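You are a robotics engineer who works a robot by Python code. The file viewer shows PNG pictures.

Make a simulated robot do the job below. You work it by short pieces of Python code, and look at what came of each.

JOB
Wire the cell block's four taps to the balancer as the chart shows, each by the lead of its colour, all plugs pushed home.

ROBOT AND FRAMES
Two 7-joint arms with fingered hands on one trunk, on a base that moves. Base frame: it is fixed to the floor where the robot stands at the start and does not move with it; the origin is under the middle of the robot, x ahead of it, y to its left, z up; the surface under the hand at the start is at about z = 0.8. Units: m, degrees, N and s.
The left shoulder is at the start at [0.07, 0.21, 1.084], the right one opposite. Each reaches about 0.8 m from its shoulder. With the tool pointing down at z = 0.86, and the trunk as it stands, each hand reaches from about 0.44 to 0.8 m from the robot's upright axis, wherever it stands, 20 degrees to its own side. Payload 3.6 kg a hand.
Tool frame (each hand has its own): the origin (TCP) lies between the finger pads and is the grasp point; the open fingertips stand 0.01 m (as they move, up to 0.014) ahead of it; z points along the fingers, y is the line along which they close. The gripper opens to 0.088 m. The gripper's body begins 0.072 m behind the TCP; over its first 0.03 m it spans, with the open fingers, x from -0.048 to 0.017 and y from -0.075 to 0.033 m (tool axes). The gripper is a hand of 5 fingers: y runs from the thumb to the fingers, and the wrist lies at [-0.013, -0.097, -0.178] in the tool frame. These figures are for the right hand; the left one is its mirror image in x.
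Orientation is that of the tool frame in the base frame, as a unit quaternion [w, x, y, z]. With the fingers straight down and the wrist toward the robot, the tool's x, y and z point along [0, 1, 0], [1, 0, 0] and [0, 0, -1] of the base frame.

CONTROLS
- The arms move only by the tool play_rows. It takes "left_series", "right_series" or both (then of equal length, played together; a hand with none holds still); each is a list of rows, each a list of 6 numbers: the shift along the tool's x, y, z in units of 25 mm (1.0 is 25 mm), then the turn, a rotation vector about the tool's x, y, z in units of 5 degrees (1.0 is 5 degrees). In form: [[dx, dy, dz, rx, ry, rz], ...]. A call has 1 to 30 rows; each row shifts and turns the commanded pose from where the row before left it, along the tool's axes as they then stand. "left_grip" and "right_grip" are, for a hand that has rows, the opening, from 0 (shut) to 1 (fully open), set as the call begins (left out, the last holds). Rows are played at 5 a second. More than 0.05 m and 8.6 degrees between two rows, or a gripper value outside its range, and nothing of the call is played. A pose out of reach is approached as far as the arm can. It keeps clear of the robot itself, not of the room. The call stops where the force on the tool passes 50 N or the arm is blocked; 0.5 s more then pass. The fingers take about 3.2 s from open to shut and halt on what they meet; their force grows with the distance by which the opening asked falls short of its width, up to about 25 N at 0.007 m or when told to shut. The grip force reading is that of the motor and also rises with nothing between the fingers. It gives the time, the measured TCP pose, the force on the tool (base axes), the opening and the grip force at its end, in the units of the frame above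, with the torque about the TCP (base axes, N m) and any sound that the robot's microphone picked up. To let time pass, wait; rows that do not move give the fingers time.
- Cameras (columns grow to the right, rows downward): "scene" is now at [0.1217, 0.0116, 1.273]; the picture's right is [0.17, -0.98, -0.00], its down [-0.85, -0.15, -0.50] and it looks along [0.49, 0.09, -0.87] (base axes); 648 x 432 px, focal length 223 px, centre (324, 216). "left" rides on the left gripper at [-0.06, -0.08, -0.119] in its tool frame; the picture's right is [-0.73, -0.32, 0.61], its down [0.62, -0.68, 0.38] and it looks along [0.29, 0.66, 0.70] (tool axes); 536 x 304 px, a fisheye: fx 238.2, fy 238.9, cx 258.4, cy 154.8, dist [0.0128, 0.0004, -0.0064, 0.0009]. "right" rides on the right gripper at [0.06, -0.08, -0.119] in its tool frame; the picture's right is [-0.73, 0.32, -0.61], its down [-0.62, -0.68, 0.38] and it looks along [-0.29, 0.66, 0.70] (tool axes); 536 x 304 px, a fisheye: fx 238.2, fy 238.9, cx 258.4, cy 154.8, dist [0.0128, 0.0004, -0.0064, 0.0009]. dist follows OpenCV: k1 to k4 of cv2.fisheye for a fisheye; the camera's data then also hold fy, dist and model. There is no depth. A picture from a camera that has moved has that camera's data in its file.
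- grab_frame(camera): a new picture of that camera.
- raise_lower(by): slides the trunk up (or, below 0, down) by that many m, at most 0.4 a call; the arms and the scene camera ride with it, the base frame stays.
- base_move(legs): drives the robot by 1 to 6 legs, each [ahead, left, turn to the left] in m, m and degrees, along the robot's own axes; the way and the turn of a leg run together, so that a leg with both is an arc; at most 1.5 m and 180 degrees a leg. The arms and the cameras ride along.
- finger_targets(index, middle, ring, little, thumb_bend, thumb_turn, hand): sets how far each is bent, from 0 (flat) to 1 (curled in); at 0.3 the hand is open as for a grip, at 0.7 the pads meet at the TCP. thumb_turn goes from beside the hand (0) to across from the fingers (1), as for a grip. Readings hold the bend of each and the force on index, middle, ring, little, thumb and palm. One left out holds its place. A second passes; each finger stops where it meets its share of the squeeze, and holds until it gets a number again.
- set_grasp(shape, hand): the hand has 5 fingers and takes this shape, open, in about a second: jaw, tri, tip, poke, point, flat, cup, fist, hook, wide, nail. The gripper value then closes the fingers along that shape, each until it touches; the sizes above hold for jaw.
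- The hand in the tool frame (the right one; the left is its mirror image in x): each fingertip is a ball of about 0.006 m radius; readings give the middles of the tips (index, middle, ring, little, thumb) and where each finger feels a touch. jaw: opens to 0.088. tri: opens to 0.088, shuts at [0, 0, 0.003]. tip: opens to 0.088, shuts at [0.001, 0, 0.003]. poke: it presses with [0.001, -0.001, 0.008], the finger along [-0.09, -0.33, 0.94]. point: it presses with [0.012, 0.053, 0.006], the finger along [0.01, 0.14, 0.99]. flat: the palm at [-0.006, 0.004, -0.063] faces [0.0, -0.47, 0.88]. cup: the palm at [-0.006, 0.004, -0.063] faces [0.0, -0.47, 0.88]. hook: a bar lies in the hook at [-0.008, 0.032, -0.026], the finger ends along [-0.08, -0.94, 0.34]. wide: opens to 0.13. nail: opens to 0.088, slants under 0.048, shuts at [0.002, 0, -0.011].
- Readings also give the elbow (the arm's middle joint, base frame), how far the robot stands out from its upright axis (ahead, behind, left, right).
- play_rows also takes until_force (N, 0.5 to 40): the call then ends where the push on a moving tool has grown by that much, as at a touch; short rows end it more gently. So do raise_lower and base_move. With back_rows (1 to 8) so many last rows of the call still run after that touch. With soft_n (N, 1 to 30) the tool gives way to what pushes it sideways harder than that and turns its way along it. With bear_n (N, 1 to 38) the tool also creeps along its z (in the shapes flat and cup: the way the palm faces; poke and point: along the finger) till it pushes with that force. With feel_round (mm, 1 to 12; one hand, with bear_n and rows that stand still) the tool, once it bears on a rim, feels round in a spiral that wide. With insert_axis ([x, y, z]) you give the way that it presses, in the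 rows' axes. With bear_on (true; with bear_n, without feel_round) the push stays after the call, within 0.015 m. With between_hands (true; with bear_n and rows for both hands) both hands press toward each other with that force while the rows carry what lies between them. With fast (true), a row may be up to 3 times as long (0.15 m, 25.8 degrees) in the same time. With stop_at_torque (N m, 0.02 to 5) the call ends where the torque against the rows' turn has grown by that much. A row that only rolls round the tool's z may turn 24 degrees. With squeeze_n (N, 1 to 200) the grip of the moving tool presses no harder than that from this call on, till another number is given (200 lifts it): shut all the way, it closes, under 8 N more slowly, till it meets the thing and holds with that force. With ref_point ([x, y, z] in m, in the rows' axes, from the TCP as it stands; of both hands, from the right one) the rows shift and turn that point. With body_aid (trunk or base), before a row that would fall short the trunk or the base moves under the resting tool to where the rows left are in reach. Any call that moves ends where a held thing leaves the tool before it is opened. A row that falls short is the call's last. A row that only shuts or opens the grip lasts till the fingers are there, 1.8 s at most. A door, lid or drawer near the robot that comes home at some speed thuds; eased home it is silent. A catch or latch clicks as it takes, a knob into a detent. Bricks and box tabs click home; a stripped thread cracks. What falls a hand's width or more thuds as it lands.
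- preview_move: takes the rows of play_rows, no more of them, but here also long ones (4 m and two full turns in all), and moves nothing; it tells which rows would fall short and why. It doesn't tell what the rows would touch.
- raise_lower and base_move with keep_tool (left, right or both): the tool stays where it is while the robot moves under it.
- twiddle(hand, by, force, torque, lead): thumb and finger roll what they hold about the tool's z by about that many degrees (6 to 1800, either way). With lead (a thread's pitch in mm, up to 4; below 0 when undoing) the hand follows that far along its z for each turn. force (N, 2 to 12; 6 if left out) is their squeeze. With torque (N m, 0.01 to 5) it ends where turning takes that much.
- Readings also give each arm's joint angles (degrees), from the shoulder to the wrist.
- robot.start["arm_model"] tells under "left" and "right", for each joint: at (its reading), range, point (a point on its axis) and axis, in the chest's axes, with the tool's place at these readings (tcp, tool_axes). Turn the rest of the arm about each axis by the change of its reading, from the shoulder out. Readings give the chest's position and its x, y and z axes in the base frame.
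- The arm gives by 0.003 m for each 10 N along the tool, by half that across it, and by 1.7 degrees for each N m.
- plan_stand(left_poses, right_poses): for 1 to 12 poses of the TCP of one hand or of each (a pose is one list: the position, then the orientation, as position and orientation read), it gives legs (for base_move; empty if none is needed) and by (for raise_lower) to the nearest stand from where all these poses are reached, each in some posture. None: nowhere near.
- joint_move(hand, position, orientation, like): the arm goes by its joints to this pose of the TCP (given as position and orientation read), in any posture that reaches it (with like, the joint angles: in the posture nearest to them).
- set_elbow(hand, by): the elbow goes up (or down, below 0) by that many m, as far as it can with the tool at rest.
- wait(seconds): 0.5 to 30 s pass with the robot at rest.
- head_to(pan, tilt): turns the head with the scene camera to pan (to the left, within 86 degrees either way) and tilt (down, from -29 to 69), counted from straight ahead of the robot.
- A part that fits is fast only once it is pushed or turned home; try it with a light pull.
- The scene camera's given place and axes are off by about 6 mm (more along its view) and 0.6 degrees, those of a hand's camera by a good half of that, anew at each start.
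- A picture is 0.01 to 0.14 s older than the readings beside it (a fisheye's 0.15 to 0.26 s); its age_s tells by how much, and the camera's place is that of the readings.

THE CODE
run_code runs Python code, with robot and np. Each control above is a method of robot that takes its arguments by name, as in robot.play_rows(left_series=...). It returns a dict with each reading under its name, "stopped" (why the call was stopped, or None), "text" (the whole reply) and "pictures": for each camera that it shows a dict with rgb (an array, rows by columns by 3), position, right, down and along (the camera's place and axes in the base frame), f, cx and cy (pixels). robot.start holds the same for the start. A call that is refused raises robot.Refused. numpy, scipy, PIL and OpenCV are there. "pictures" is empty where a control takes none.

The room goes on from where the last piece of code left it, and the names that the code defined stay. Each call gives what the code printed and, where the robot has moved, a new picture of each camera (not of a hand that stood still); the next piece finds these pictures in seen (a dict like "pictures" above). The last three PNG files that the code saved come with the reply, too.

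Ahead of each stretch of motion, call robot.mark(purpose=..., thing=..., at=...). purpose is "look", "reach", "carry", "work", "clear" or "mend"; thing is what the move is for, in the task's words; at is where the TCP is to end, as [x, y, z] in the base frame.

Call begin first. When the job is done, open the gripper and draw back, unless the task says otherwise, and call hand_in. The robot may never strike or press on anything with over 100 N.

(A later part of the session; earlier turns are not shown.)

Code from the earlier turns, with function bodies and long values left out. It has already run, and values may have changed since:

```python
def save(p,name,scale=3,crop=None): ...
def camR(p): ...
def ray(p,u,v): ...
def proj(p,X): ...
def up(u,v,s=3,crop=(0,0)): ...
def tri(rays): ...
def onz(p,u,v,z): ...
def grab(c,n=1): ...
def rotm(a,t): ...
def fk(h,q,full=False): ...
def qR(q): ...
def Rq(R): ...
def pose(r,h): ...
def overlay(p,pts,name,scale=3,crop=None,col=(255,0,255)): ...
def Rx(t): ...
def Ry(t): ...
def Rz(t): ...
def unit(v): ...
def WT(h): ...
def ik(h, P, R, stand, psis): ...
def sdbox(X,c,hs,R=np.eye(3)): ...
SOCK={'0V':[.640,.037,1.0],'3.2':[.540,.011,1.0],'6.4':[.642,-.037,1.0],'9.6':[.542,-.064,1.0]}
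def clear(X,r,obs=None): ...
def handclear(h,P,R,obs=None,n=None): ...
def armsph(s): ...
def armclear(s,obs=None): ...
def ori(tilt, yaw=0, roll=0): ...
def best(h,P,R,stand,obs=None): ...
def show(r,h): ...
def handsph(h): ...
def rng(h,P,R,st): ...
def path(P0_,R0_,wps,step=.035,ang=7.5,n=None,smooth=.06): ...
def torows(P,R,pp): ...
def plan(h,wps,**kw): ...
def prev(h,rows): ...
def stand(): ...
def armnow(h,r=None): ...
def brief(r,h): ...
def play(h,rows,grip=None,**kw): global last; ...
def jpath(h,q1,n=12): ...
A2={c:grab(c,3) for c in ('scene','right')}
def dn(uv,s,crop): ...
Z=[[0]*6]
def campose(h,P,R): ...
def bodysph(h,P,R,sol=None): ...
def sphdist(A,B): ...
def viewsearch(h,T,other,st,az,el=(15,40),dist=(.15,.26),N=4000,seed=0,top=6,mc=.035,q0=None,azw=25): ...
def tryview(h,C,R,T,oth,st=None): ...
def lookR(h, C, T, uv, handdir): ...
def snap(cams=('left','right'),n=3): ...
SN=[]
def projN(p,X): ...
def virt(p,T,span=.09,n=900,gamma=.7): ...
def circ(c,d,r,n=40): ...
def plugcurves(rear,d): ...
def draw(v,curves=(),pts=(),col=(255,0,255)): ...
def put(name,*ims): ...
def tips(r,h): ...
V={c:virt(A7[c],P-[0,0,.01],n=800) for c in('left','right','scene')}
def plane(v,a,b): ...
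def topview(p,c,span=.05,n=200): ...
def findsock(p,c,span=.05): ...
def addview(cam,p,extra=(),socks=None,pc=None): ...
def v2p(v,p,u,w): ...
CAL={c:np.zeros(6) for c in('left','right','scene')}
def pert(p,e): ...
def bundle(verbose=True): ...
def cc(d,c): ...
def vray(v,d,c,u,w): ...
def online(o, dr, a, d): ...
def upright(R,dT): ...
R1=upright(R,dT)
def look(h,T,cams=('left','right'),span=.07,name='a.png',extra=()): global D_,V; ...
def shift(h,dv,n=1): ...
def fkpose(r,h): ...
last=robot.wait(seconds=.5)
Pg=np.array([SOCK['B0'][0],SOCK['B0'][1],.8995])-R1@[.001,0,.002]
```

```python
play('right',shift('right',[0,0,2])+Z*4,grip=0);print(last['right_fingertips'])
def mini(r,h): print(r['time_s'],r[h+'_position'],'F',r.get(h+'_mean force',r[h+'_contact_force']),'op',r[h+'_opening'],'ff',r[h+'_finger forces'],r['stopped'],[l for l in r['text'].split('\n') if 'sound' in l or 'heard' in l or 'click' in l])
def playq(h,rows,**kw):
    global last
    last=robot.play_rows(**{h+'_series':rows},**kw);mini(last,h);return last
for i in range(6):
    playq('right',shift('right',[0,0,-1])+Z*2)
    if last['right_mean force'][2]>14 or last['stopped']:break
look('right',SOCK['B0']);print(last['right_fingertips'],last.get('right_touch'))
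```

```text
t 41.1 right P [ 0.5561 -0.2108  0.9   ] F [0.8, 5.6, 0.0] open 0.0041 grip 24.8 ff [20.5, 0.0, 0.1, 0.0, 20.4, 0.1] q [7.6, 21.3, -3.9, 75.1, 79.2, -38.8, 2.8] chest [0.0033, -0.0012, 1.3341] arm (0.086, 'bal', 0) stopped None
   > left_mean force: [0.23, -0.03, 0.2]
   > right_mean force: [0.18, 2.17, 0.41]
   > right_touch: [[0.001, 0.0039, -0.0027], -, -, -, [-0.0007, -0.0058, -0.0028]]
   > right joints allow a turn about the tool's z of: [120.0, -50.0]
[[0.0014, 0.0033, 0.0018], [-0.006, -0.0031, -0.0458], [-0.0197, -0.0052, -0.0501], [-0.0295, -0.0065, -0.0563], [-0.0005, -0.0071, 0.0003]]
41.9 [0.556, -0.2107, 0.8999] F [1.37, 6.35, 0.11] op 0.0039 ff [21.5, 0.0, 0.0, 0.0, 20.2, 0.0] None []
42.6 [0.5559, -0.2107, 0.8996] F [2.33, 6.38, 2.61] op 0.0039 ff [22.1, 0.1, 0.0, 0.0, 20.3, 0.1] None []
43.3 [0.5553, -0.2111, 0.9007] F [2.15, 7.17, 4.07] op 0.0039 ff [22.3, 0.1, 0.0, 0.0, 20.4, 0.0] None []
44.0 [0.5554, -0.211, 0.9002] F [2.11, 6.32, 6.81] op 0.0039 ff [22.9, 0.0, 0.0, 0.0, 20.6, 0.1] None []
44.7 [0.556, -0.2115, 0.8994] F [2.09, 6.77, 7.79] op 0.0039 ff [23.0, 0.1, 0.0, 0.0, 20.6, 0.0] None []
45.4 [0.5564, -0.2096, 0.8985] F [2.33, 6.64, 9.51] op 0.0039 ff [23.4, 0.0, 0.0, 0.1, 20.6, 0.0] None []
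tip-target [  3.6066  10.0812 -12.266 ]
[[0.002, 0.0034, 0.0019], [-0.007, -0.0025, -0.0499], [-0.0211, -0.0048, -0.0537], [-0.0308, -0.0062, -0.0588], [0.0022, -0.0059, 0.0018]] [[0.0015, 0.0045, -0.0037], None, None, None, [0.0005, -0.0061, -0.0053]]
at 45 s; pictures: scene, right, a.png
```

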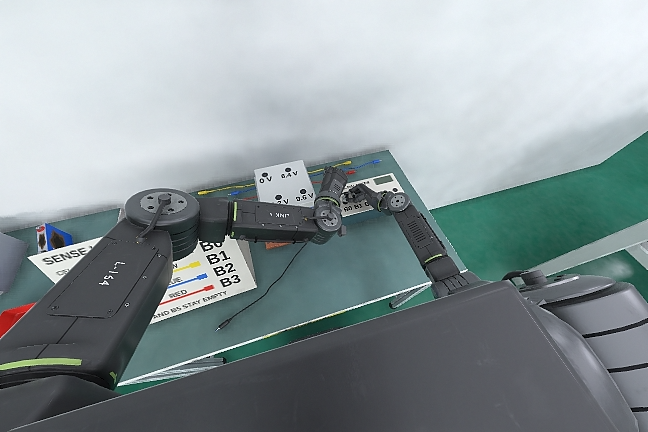

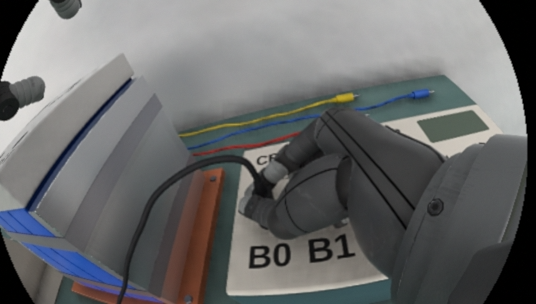

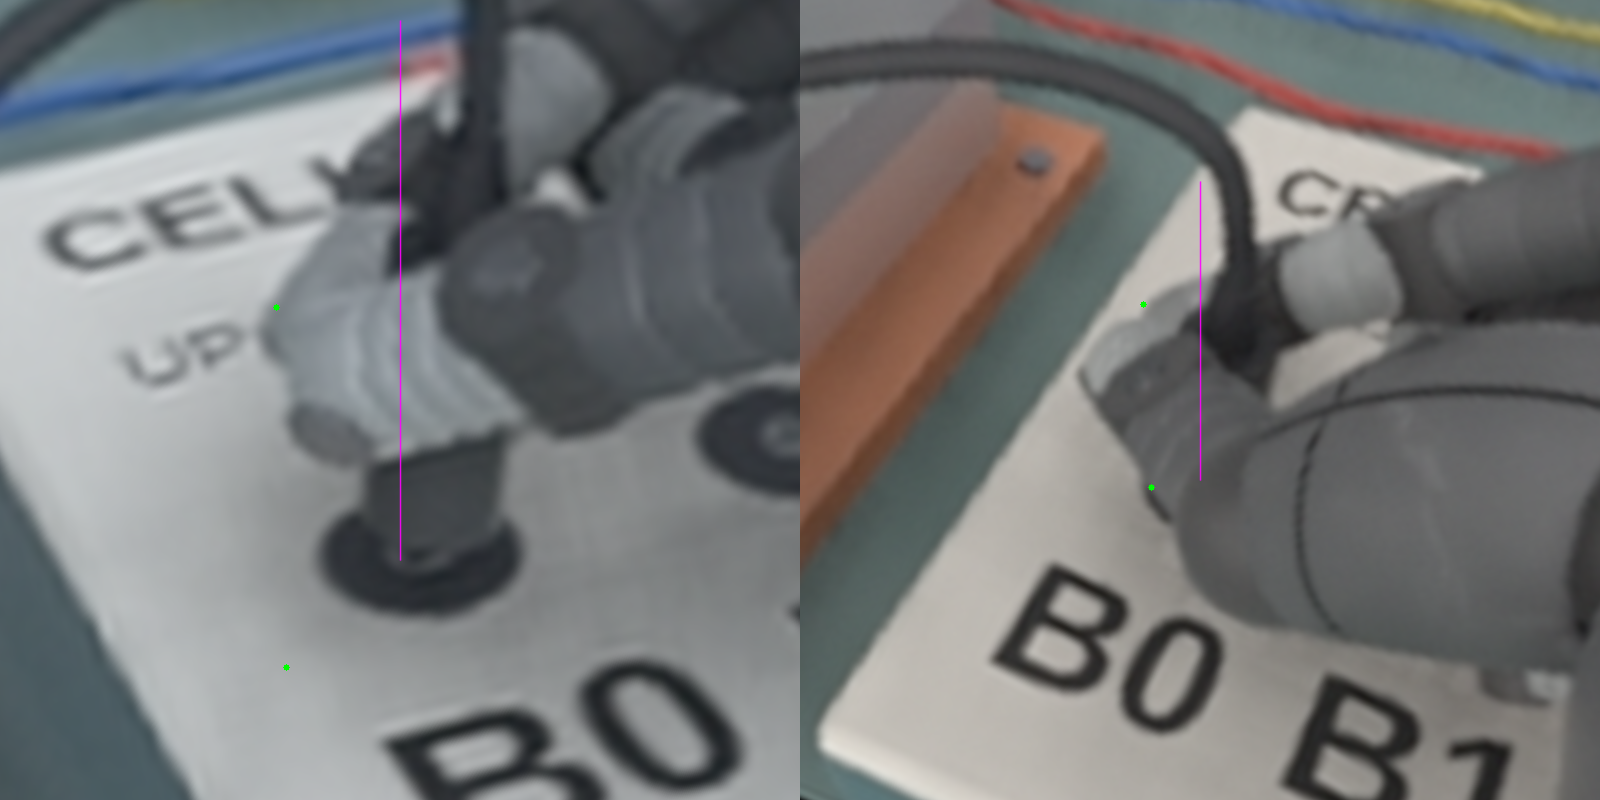

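```python
for i in range(4):
    F=np.array(last['right_mean force']);dv=np.clip(F[:2]*.6,-3,3)
    playq('right',shift('right',[dv[0],dv[1],-.5])+Z*2)
    if last['right_mean force'][2]>14 or last['stopped']:break
look('right',SOCK['B0']);print(last['right_fingertips'],last.get('right_touch'))
```

```text
46.1 [0.557, -0.2101, 0.8982] F [0.84, 5.39, 9.4] op 0.0039 ff [21.8, 0.0, 0.0, 0.0, 21.1, 0.0] None []
46.8 [0.5573, -0.2073, 0.8981] F [0.84, 2.65, 7.97] op 0.0046 ff [21.3, 0.0, 0.0, 0.1, 21.1, 0.0] None []
47.7 [0.5583, -0.2063, 0.8959] F [0.17, 2.1, 6.84] op 0.0035 ff [6.6, 0.0, 0.0, 0.1, 0.0, 0.0] None []
48.4 [0.5574, -0.2055, 0.8942] F [0.33, 1.73, 7.44] op 0.0032 ff [6.1, 0.0, 0.0, 0.0, 0.0, 0.1] None []
tip-target [  4.5538  14.1457 -16.5759]
[[0.002, 0.0007, 0.0019], [-0.007, -0.0025, -0.0499], [-0.021, -0.0025, -0.0545], [-0.0308, -0.0049, -0.0593], [0.0043, -0.006, 0.0002]] [[0.002, 0.0065, -0.0115], None, None, None, None]
at 48 s; pictures: scene, right, a.png
```

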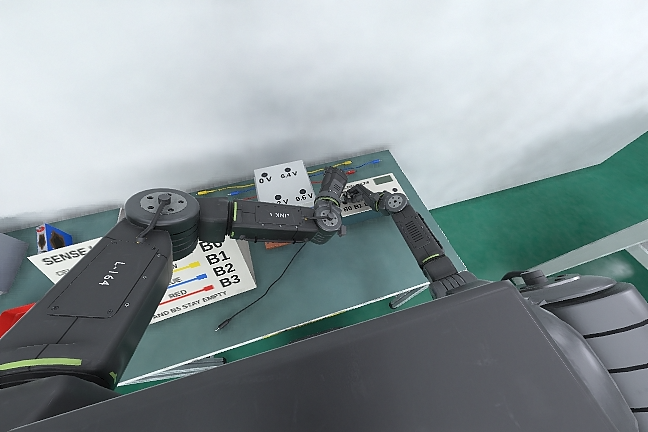

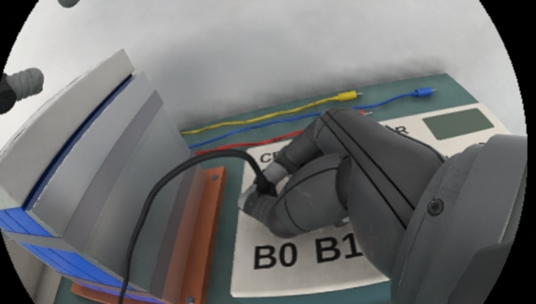

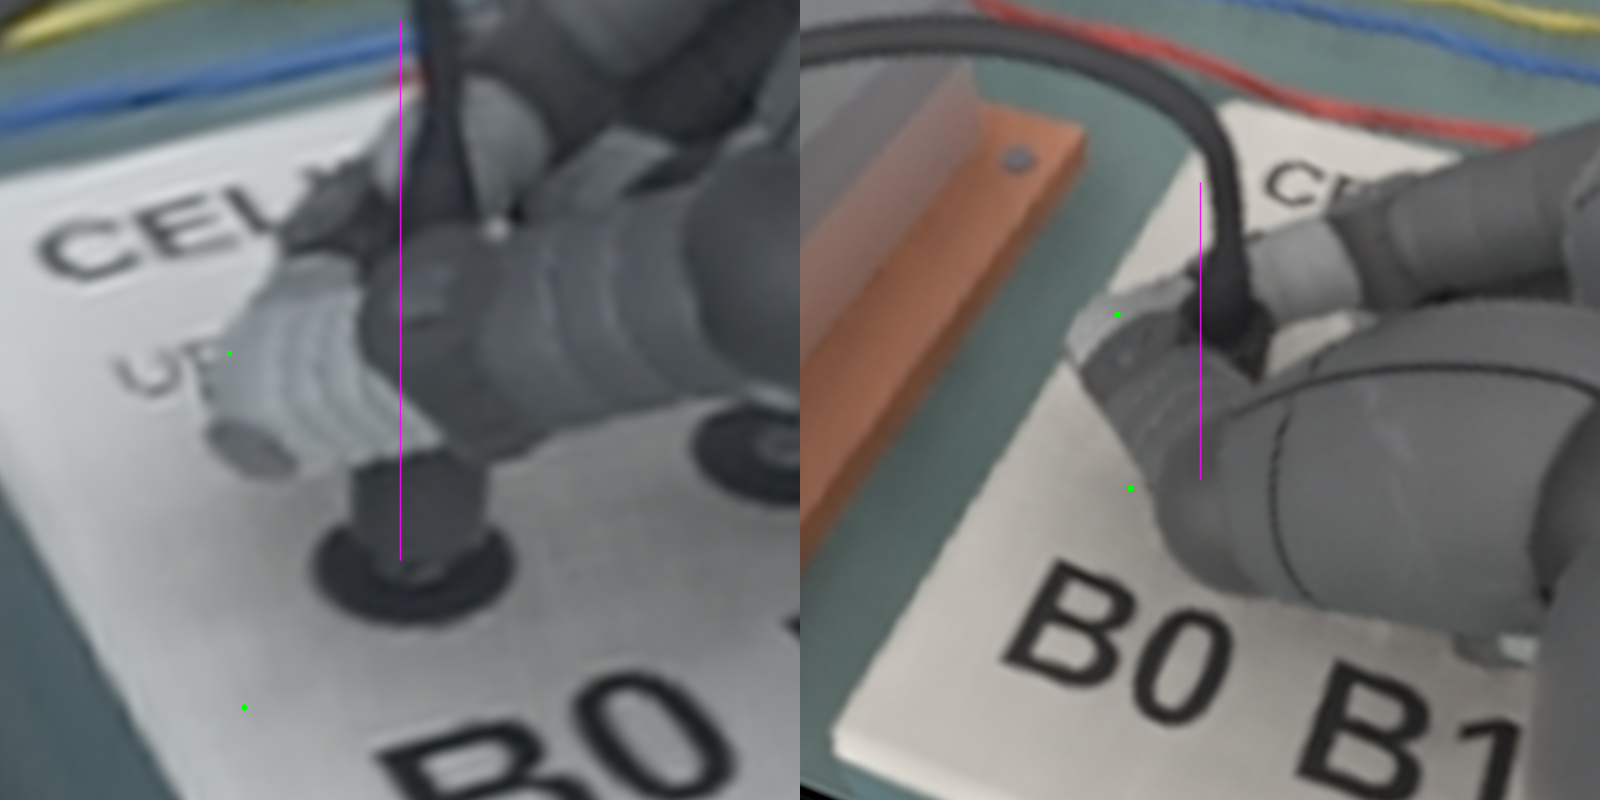

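```python
playq('right',[[0,0,0,0,-.7,0]]*2+Z*2,ref_point=[.002,.0065,-.0115]);print(pose(last,'right')[1][:,2],last.get('right_touch'))
for i in range(8):
    playq('right',shift('right',[0,0,-1.2])+Z*2);print(last.get('right_touch'))
    F=last['right_mean force']
    if F[2]>20 or last['stopped'] or np.hypot(F[0],F[1])>6 or last['right_finger forces'][3]>1:break
look('right',SOCK['B0'])
```

```text
49.3 [0.5574, -0.2061, 0.8933] F [0.96, 2.4, 5.89] op 0.0031 ff [5.2, 0.0, 0.0, 0.0, 0.3, 0.1] None []
[ 0.1889  0.7594 -0.6226] [[0.0016, 0.0066, -0.0104], None, None, None, [0.0035, -0.0068, -0.0156]]
50.1 [0.5573, -0.2061, 0.8932] F [1.37, 1.71, 5.63] op 0.0022 ff [5.9, 0.0, 0.0, 0.0, 0.3, 0.0] None []
[[0.0017, 0.0063, -0.0104], None, None, None, [0.0036, -0.0066, -0.016]]
50.8 [0.5582, -0.2061, 0.8937] F [0.77, 2.94, 7.33] op 0.0025 ff [6.5, 0.0, 0.0, 0.0, 0.5, 0.1] None []
[[0.0025, 0.0058, -0.0107], None, None, None, [0.0047, -0.006, -0.0164]]
51.9 [0.5588, -0.2059, 0.8915] F [0.67, 2.93, 7.47] op 0.0022 ff [8.4, 0.0, 0.0, 0.0, 1.3, 0.0] None []
[[0.0013, 0.0066, -0.0103], None, None, None, [0.0047, -0.0065, -0.0164]]
52.5 [0.5589, -0.2059, 0.891] F [0.73, 3.44, 9.11] op 0.0022 ff [8.9, 0.0, 0.0, 0.1, 1.7, 0.0] None []
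[[0.0008, 0.0061, -0.0108], None, None, None, [0.0054, -0.0061, -0.0173]]
53.2 [0.5575, -0.2053, 0.8918] F [1.31, 3.74, 9.62] op 0.002 ff [8.8, 0.0, 0.0, 0.0, 2.3, 0.1] None []
[[0.001, 0.0069, -0.0103], None, None, None, [0.0046, -0.006, -0.0168]]
53.9 [0.5578, -0.2043, 0.8899] F [0.19, 4.09, 10.36] op 0.002 ff [8.4, 0.0, 0.1, 0.0, 3.5, 0.1] None []
[[0.0009, 0.0055, -0.0107], None, None, None, [0.005, -0.0056, -0.0166]]
54.6 [0.5573, -0.2056, 0.8885] F [0.89, 4.1, 11.18] op 0.0019 ff [8.4, 0.0, 0.1, 0.1, 4.6, 0.1] None []
[[0.0011, 0.0072, -0.0122], None, None, None, [0.0048, -0.005, -0.0174]]
55.3 [0.5572, -0.205, 0.8873] F [0.11, 5.31, 11.28] op 0.0019 ff [8.0, 0.1, 0.0, 0.0, 5.0, 0.1] None []
[[0.0009, 0.0055, -0.0119], None, None, None, [0.0049, -0.0041, -0.0175]]
tip-target [  3.3057  10.5053 -23.9578]
at 55 s; pictures: scene, right, a.png
```

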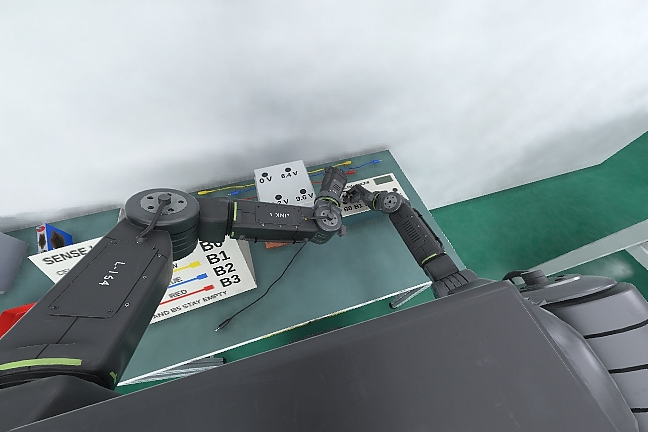

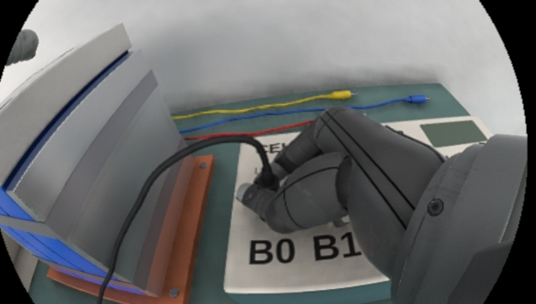

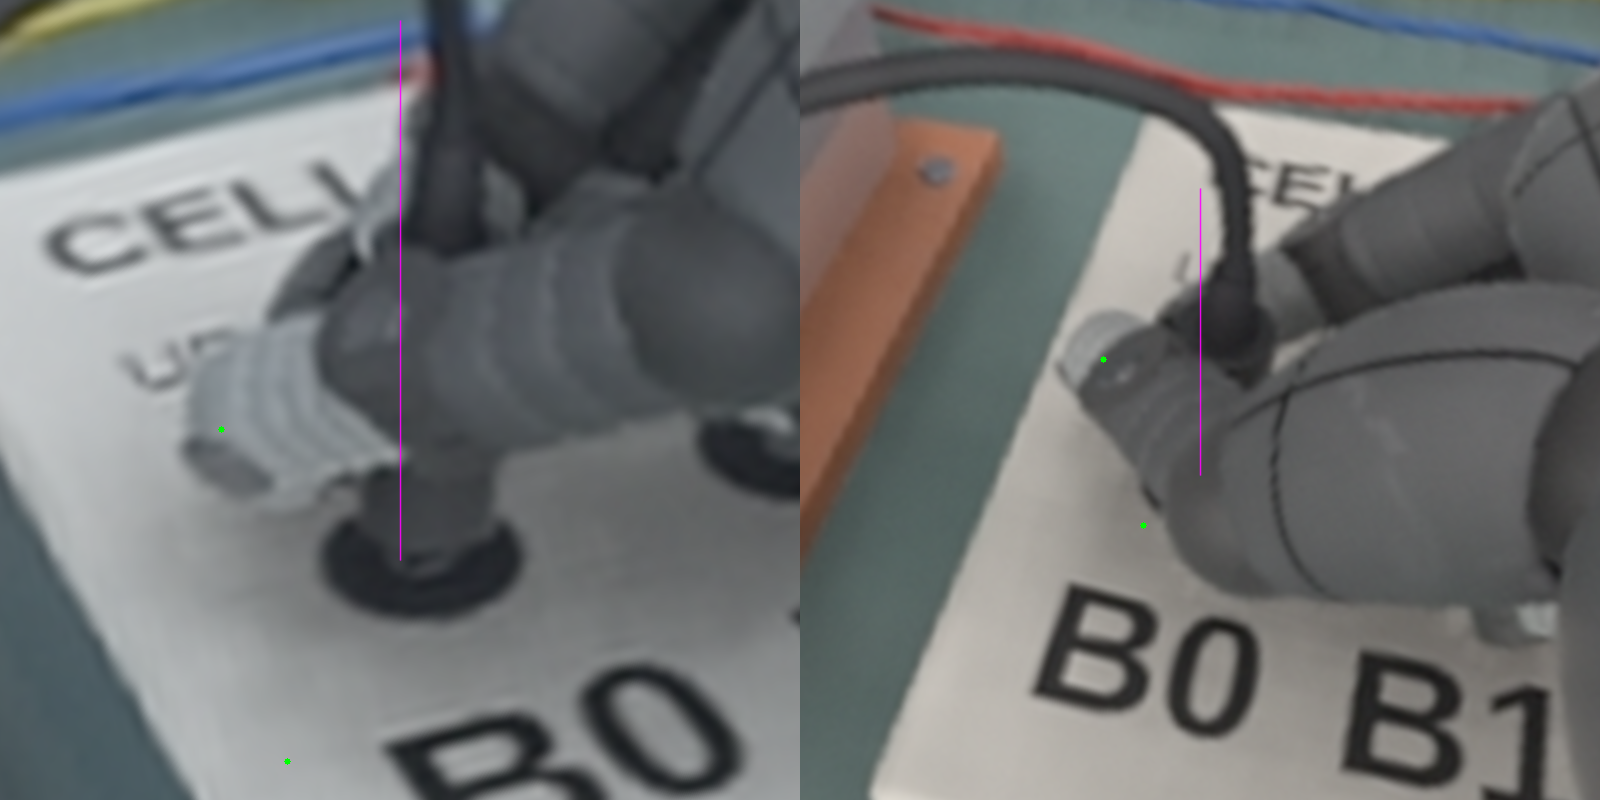

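```python
T=SOCK['B0']
ims=[]
for i in (1,2,3,4):
    v=virt(cc(SN[i],'left'),T+[0,0,.022],span=.06,n=900,gamma=.55)
    cur=[circ(T+[0,0,z],[0,0,1],.0003) for z in np.arange(0,.051,.005)]
    ims.append(draw(v,cur)[:,280:620])
put('a.png',*ims)
v=virt(cc(SN[4],'right'),T+[0,0,.018],span=.05,n=900,gamma=.5);put('b.png',draw(v,[circ(T+[0,0,z],[0,0,1],.0003) for z in np.arange(0,.051,.005)]))
p=cc(A2,'right');im,X=topview(p,[.279,-.315,.806],span=.08,n=800);put('c.png',(255*(np.clip(im,0,255)/255)**.6).astype(np.uint8))
```

```text
at 55 s; pictures: a.png, b.png, c.png
```

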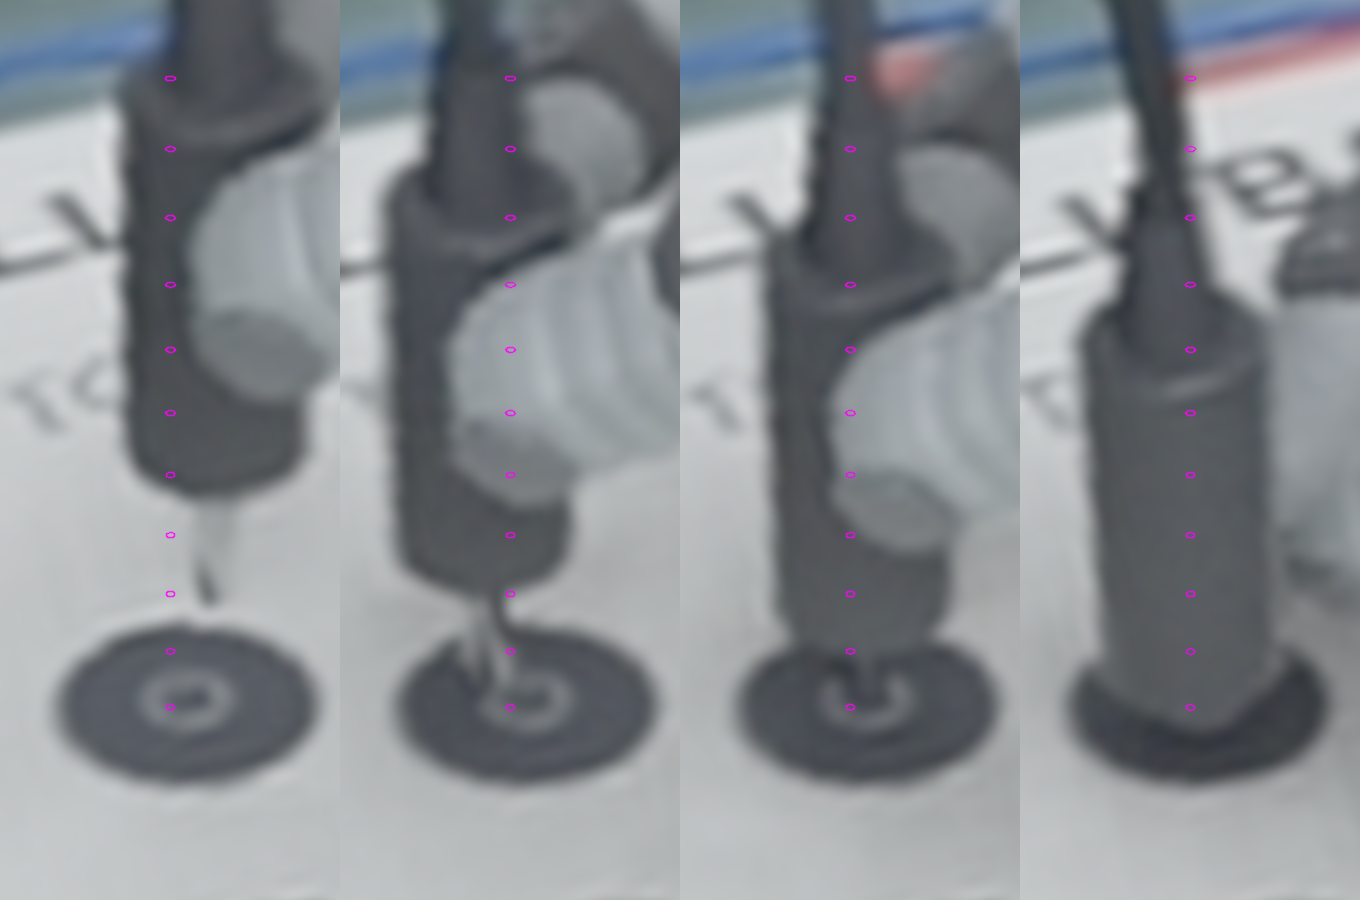

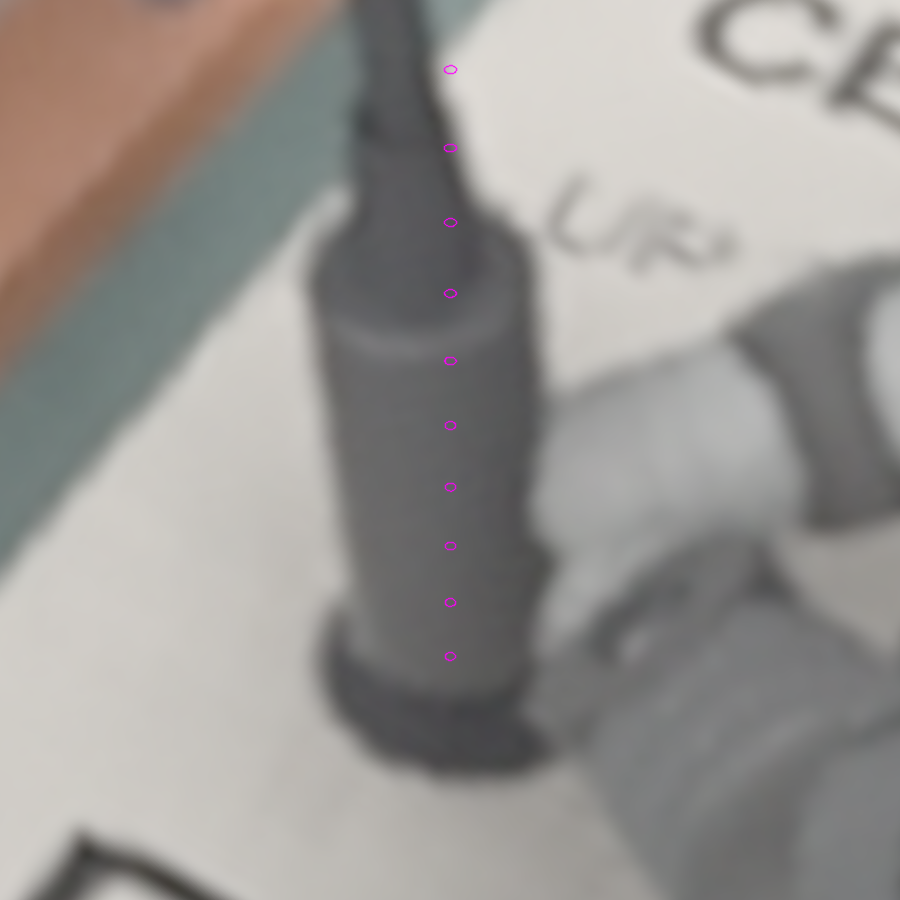

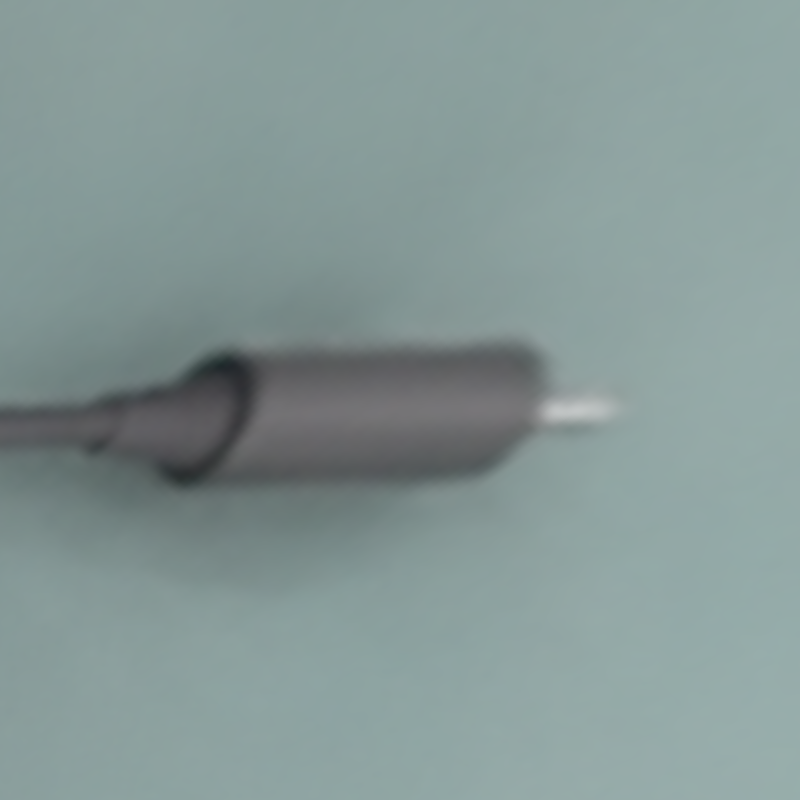

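```python
PLn,RLn=pose(last,'left')
for tilt,yaw in[(20,-15),(15,0),(10,10),(10,25)]:
    R2=ori(tilt,yaw);P2=np.array([T[0],T[1],.92])
    so=ik('right',P2,R2,stand(),[-70,-50]);so=[s for s in so if s['q'][5]<0]
    print(tilt,yaw,handclear('right',P2,R2),so[0]['q'].round(),[round(sphdist(bodysph('right',P2,R2,so[0]),bodysph('left',PLn+dv,RLn)),3) for dv in(np.zeros(3),np.array([-.04,.02,.04]),np.array([-.08,.03,.03]))])
```

```text
20 -15 (0.061, 'bal', 17) [ 11.  19. -10.  94.  20. -60.  32.] [-0.008, 0.003, 0.007]
15 0 (0.064, 'bal', 16) [ 14.  19.  -9.  90.  29. -63.  13.] [0.002, 0.016, 0.016]
10 10 (0.065, 'bal', 16) [ 16.  19.  -9.  89.  31. -65.   1.] [0.009, 0.023, 0.019]
10 25 (0.065, 'bal', 16) [ 20.  20.  -9.  83.  43. -68. -18.] [0.03, 0.045, 0.044]
at 55 s; pictures: none, as the robot has not moved
```

```python
playq('right',shift('right',[0,0,12],3),right_grip=.26)
R2=ori(12,25);P2=np.array([T[0],T[1],.917])-R2@[.001,-.0005,.003]
P,R=pose(last,'right');pp=path(P,R,[(P2,R2)]);print([round(sphdist(bodysph('right',*p),bodysph('left',PLn,RLn)),3) for p in pp])
rows=torows(P,R,pp);prev('right',rows)
play('right',rows+Z*2)
look('right',T+[0,0,.01]);print(last['right_fingertips'],P2)
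```

```text
56.5 [0.5577, -0.2066, 0.8942] F [0.2, 0.4, -0.5] op 0.0213 ff [0.0, 0.1, 0.1, 0.0, 0.1, 0.1] None []
[0.063, 0.058, 0.054, 0.049, 0.045, 0.042, 0.039, 0.035, 0.034]
every row is in reach
right fingertips at the last pose, as now bent (base frame): [[0.571, -0.208, 0.918], [0.56, -0.231, 0.962], [0.564, -0.246, 0.965], [0.568, -0.256, 0.968], [0.538, -0.223, 0.919]]
t 58.9 right P [ 0.5581 -0.2158  0.9213] F [0.2, -0.2, 0.0] open 0.0234 grip 0.0 ff [0.0, 0.1, 0.0, 0.1, 0.0, 0.0] q [24.3, 33.0, -25.9, 81.9, 56.2, -57.7, -9.5] chest [0.0045, -0.0026, 1.3346] arm (0.156, 'block', 1) stopped None
   > left_mean force: [-0.14, -0.22, -0.43]
   > right_mean force: [-0.29, 0.27, -0.36]
   > right joints allow a turn about the tool's z of: [40.0, -60.0]
tip-target [ 13.5802 -20.0214   6.9913]
[[0.0004, 0.0172, 0.0023], [-0.0069, -0.0033, -0.0402], [-0.0203, -0.0058, -0.0458], [-0.0308, -0.0072, -0.0519], [0.0, -0.018, 0.0019]] [ 0.5567 -0.2152  0.9197]
at 59 s; pictures: scene, right, a.png
```

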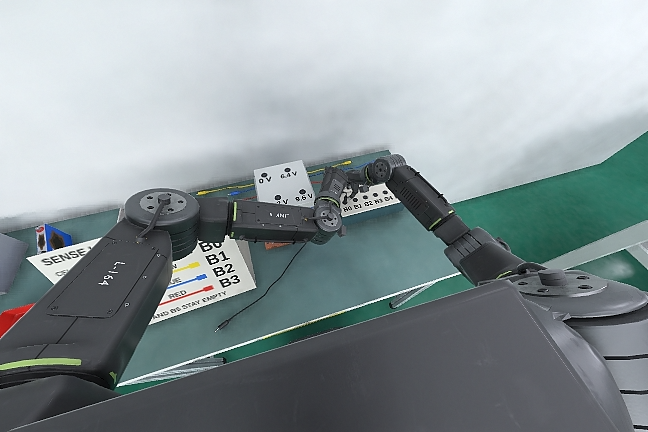

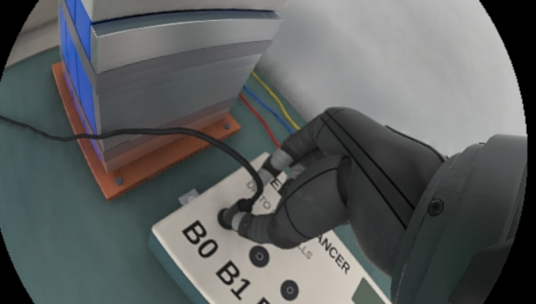

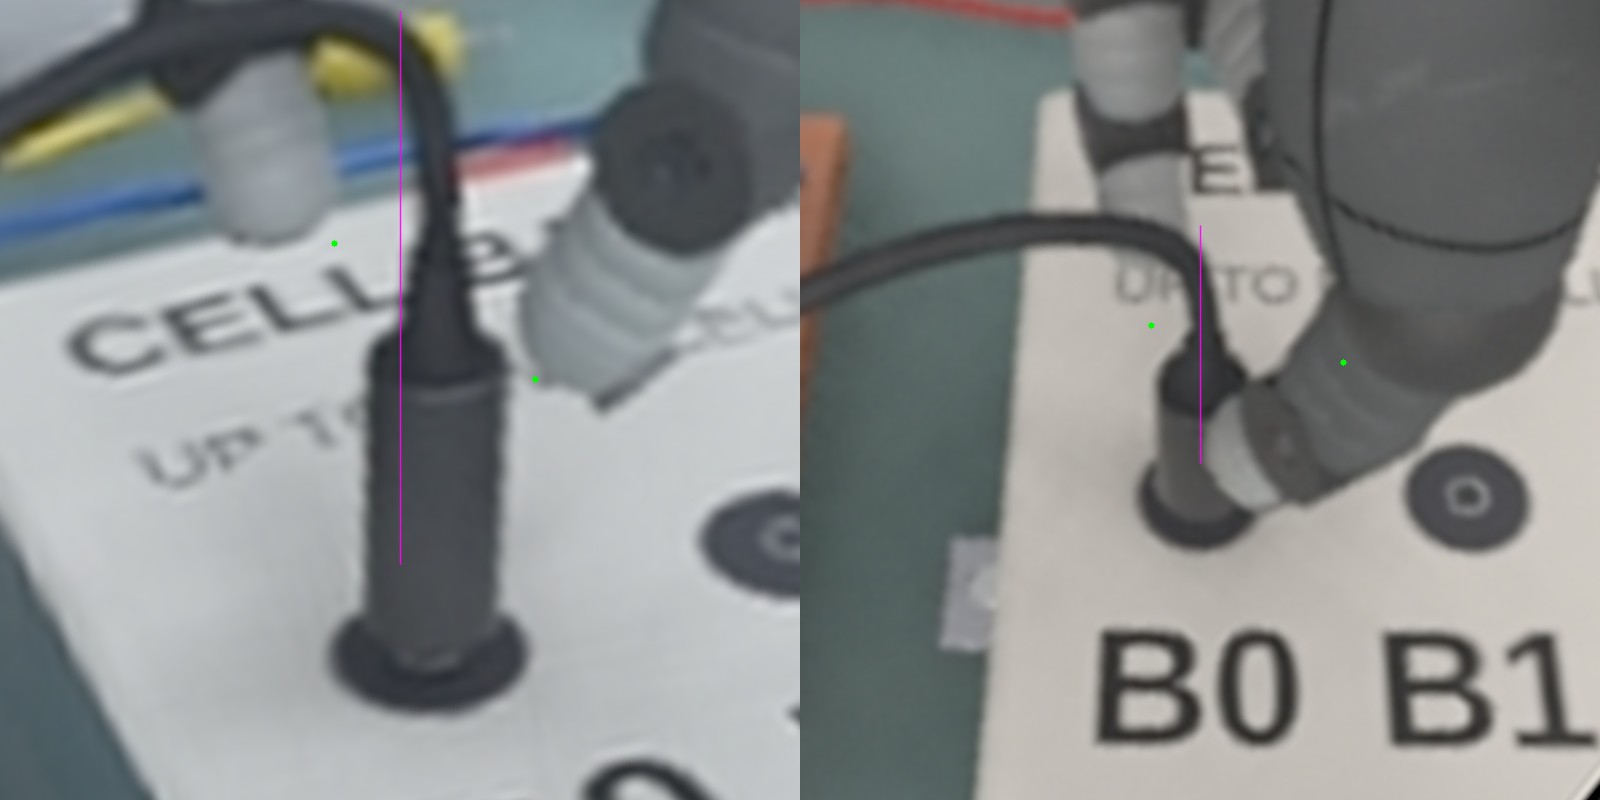

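```python
def t2(a,b,c1='left',c2='right'):
    X,e=tri([ray(V[c1],*a),ray(V[c2],b[0]-800,b[1])]);return X
ix=t2((265,180),(1143,228));th=t2((590,325),(1250,462));re=t2((438,360),(1203,380));so_=t2((429,652),(1199,497))
print(ix,th,(ix+th)/2,re,so_,tips(last,'right'))
dv=(re-(ix+th)/2)*1000;print(dv)
playq('right',shift('right',[dv[0],dv[1],-1],2)+Z*3,right_grip=.06);print(last['right_fingertips'],last.get('right_touch'))
look('right',T+[0,0,.01])
```

```text
[ 0.5701 -0.2067  0.92  ] [ 0.537  -0.2212  0.9205] [ 0.5535 -0.214   0.9202] [ 0.5542 -0.2155  0.9088] [ 0.5534 -0.2148  0.8772] [array([ 0.5732, -0.2076,  0.9191]), array([ 0.5417, -0.2232,  0.9195])]
[  0.689   -1.5329 -11.4262]
61.2 [0.5576, -0.2175, 0.9215] F [0.31, 0.41, 1.67] op 0.006 ff [2.0, 0.0, 0.1, 0.0, 1.7, 0.1] None []
[[0.0009, 0.0064, 0.0035], [-0.006, -0.0032, -0.0466], [-0.0208, -0.0047, -0.0527], [-0.0304, -0.0057, -0.0579], [0.0012, -0.009, 0.0019]] [[0.0013, 0.0017, 0.0035], None, None, None, [0.0014, -0.0045, 0.0026]]
tip-target [ 13.0802 -21.7214   7.1913]
at 61 s; pictures: scene, right, a.png
```

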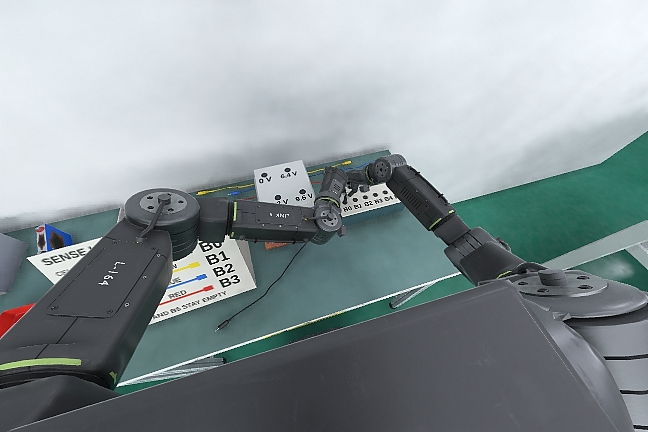

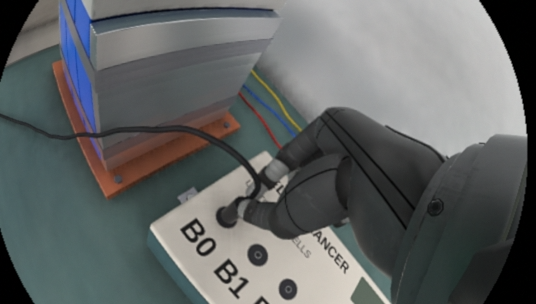

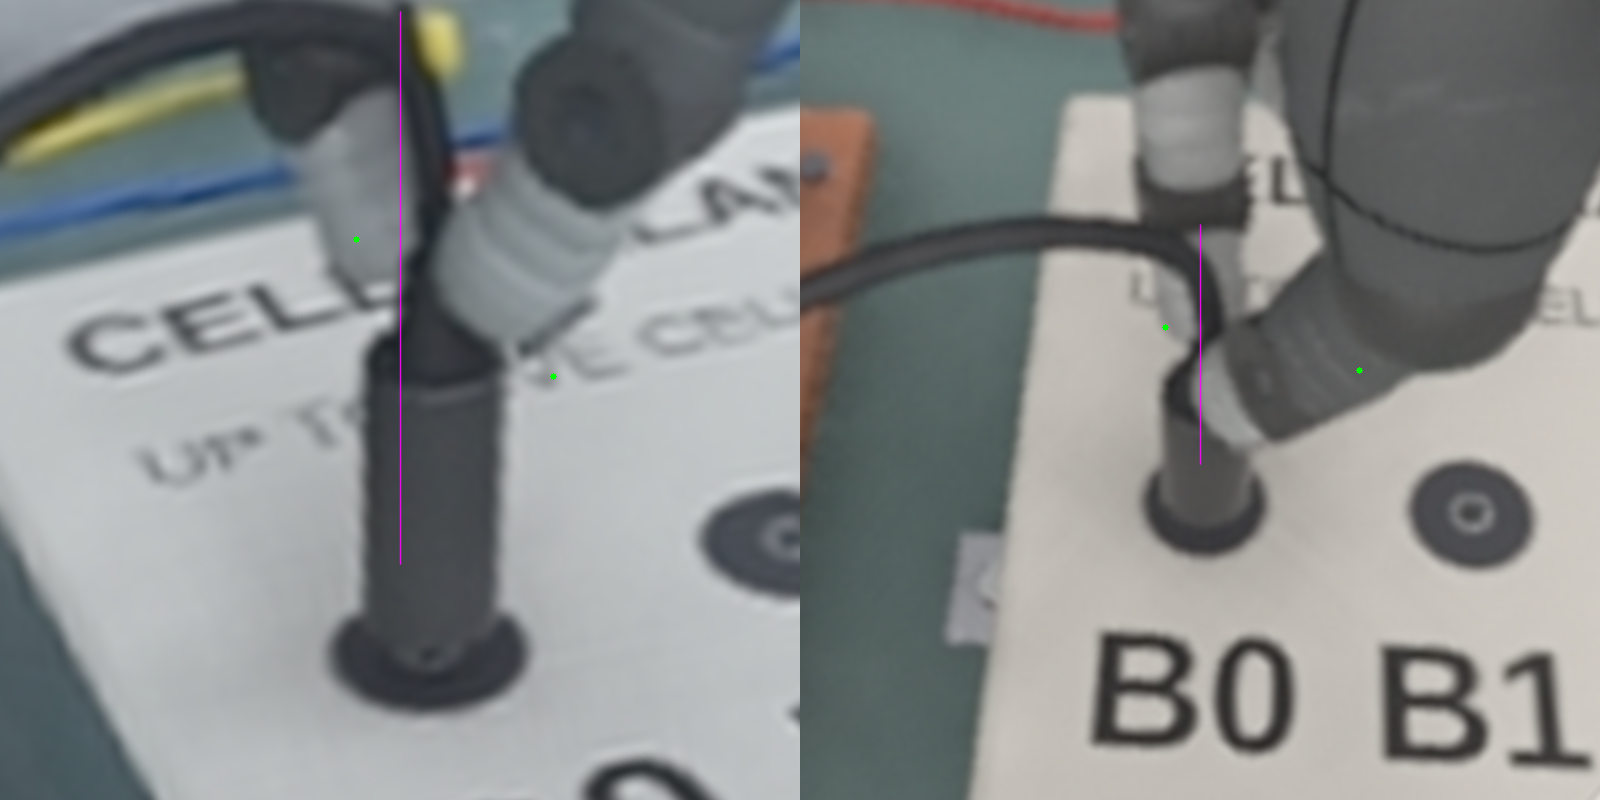

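```python
strip=[]
for i in range(10):
    playq('right',shift('right',[0,0,-3 if i==0 else -1.5])+Z*2);print('    ',last.get('right_touch'))
    strip.append(virt(pert(grab('left',2),CAL['left']),T+[0,0,.025],span=.07,n=700,gamma=.55)['rgb'][:,250:520])
    F=last['right_mean force']
    if F[2]>20 or last['stopped'] or np.hypot(F[0],F[1])>5:break
put('a.png',*strip[-7:])
```

```text
62.4 [0.5566, -0.2168, 0.9175] F [0.09, -0.34, 2.36] op 0.0031 ff [1.2, 0.0, 0.0, 0.0, 1.2, 0.0] None []
     [[0.0021, 0.0022, 0.0041], None, None, None, [0.0019, -0.0038, 0.0048]]
63.2 [0.5567, -0.2163, 0.9146] F [0.0, -0.66, 1.99] op 0.0031 ff [1.0, 0.0, 0.0, 0.0, 1.4, 0.0] None []
     [[0.0016, 0.0032, 0.0034], None, None, None, [0.0016, -0.0038, 0.004]]
63.9 [0.5573, -0.2172, 0.915] F [0.05, -0.14, 2.33] op 0.0031 ff [1.7, 0.0, 0.0, 0.0, 1.6, 0.1] None []
     [[0.0014, 0.0027, 0.0052], None, None, None, [0.0015, -0.006, 0.0051]]
64.6 [0.5571, -0.2178, 0.9133] F [-0.19, -0.65, 4.65] op 0.0031 ff [2.4, 0.1, 0.0, 0.1, 3.3, 0.0] None []
     [[0.0004, 0.0024, 0.0064], None, None, None, [0.0018, -0.0051, 0.0056]]
65.3 [0.5569, -0.2175, 0.9132] F [0.24, -0.59, 5.84] op 0.0031 ff [3.0, 0.0, 0.0, 0.1, 4.0, 0.1] None []
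     [[0.0008, 0.0026, 0.0064], None, None, None, [0.0013, -0.0058, 0.0061]]
66.2 [0.5581, -0.2183, 0.9123] F [0.21, -0.63, 8.91] op 0.0033 ff [4.2, 0.0, 0.1, 0.0, 5.4, 0.0] None []
     [[0.0013, 0.0042, 0.0058], None, None, None, [0.0012, -0.0057, 0.0064]]
67.0 [0.5579, -0.2181, 0.9119] F [0.41, -0.85, 10.37] op 0.0033 ff [4.8, 0.0, 0.1, 0.1, 6.2, 0.1] None []
     [[0.0014, 0.0042, 0.0054], None, None, None, [0.001, -0.0058, 0.0059]]
67.7 [0.5571, -0.2175, 0.9095] F [0.57, -1.5, 8.73] op 0.0036 ff [4.2, 0.1, 0.0, 0.1, 4.9, 0.0] None ['heard: snap']
     [[0.0007, 0.004, 0.006], None, None, None, [0.0013, -0.0056, 0.006]]
68.4 [0.557, -0.2174, 0.9091] F [0.75, -1.04, 9.91] op 0.0036 ff [5.3, 0.0, 0.1, 0.0, 5.8, 0.0] None []
     [[0.0005, 0.0039, 0.0056], None, None, None, [0.0009, -0.0067, 0.0062]]
69.1 [0.5576, -0.2181, 0.9094] F [0.89, -1.97, 12.26] op 0.0038 ff [6.1, 0.1, 0.0, 0.1, 7.3, 0.0] None []
     [[0.0005, 0.0037, 0.0062], None, None, None, [0.0009, -0.0065, 0.006]]
at 69 s; pictures: scene, right, a.png
```

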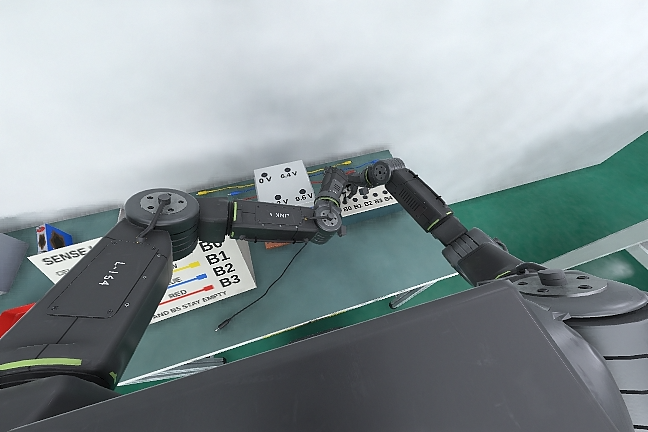

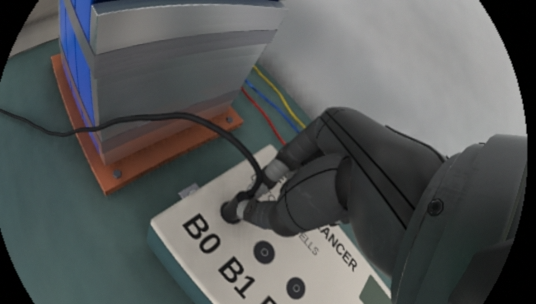

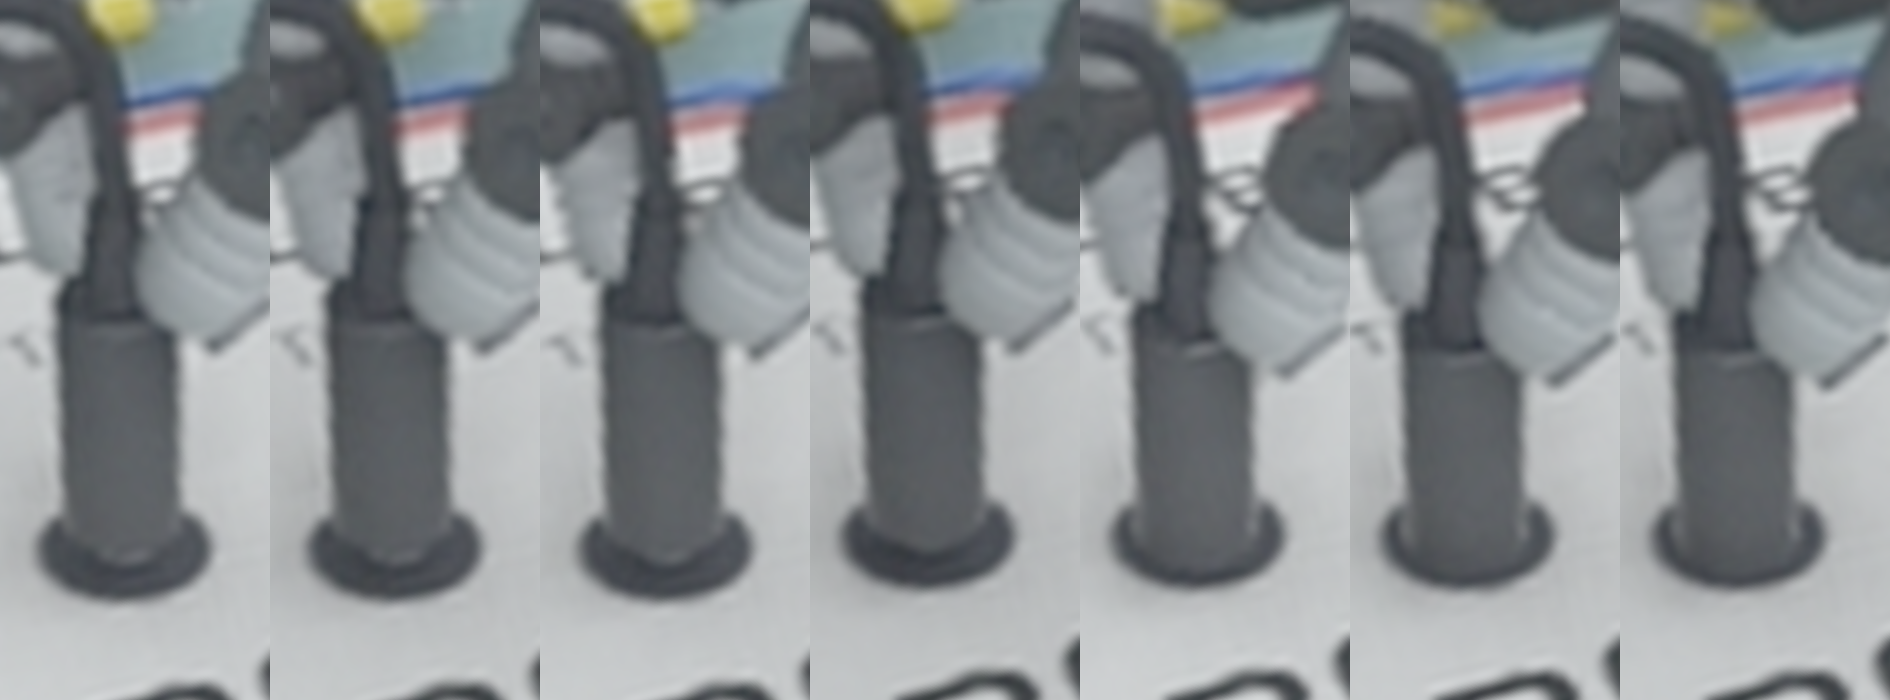

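```python
robot.mark(purpose="work",thing="try the black plug in B0 with a light pull",at=[.557,-.217,.912])
playq('right',shift('right',[0,0,7],2)+Z*2,right_grip=0)
playq('right',shift('right',[0,0,4],4)+Z*2,until_force=3)
look('right',T);print(last['right_contact_force'])
```

```text
70.5 [0.5586, -0.2184, 0.9104] F [1.73, -2.05, 1.04] op 0.0006 ff [6.7, 0.1, 0.1, 0.0, 6.6, 0.1] None []
71.9 [0.5592, -0.2174, 0.9108] F [8.1, 0.7, -2.1] op 0.0 ff [14.3, 0.0, 0.0, 0.0, 0.0, 0.0] stopped in row 4 (right hand): the force on the tool changed by as much as was asked; the commanded pose now lies on the row's line, as far along as the tool got []
tip-target [ 14.6684 -21.6857   6.5274]
[8.1, 0.7, -2.1]
at 72 s; pictures: scene, right, a.png
```

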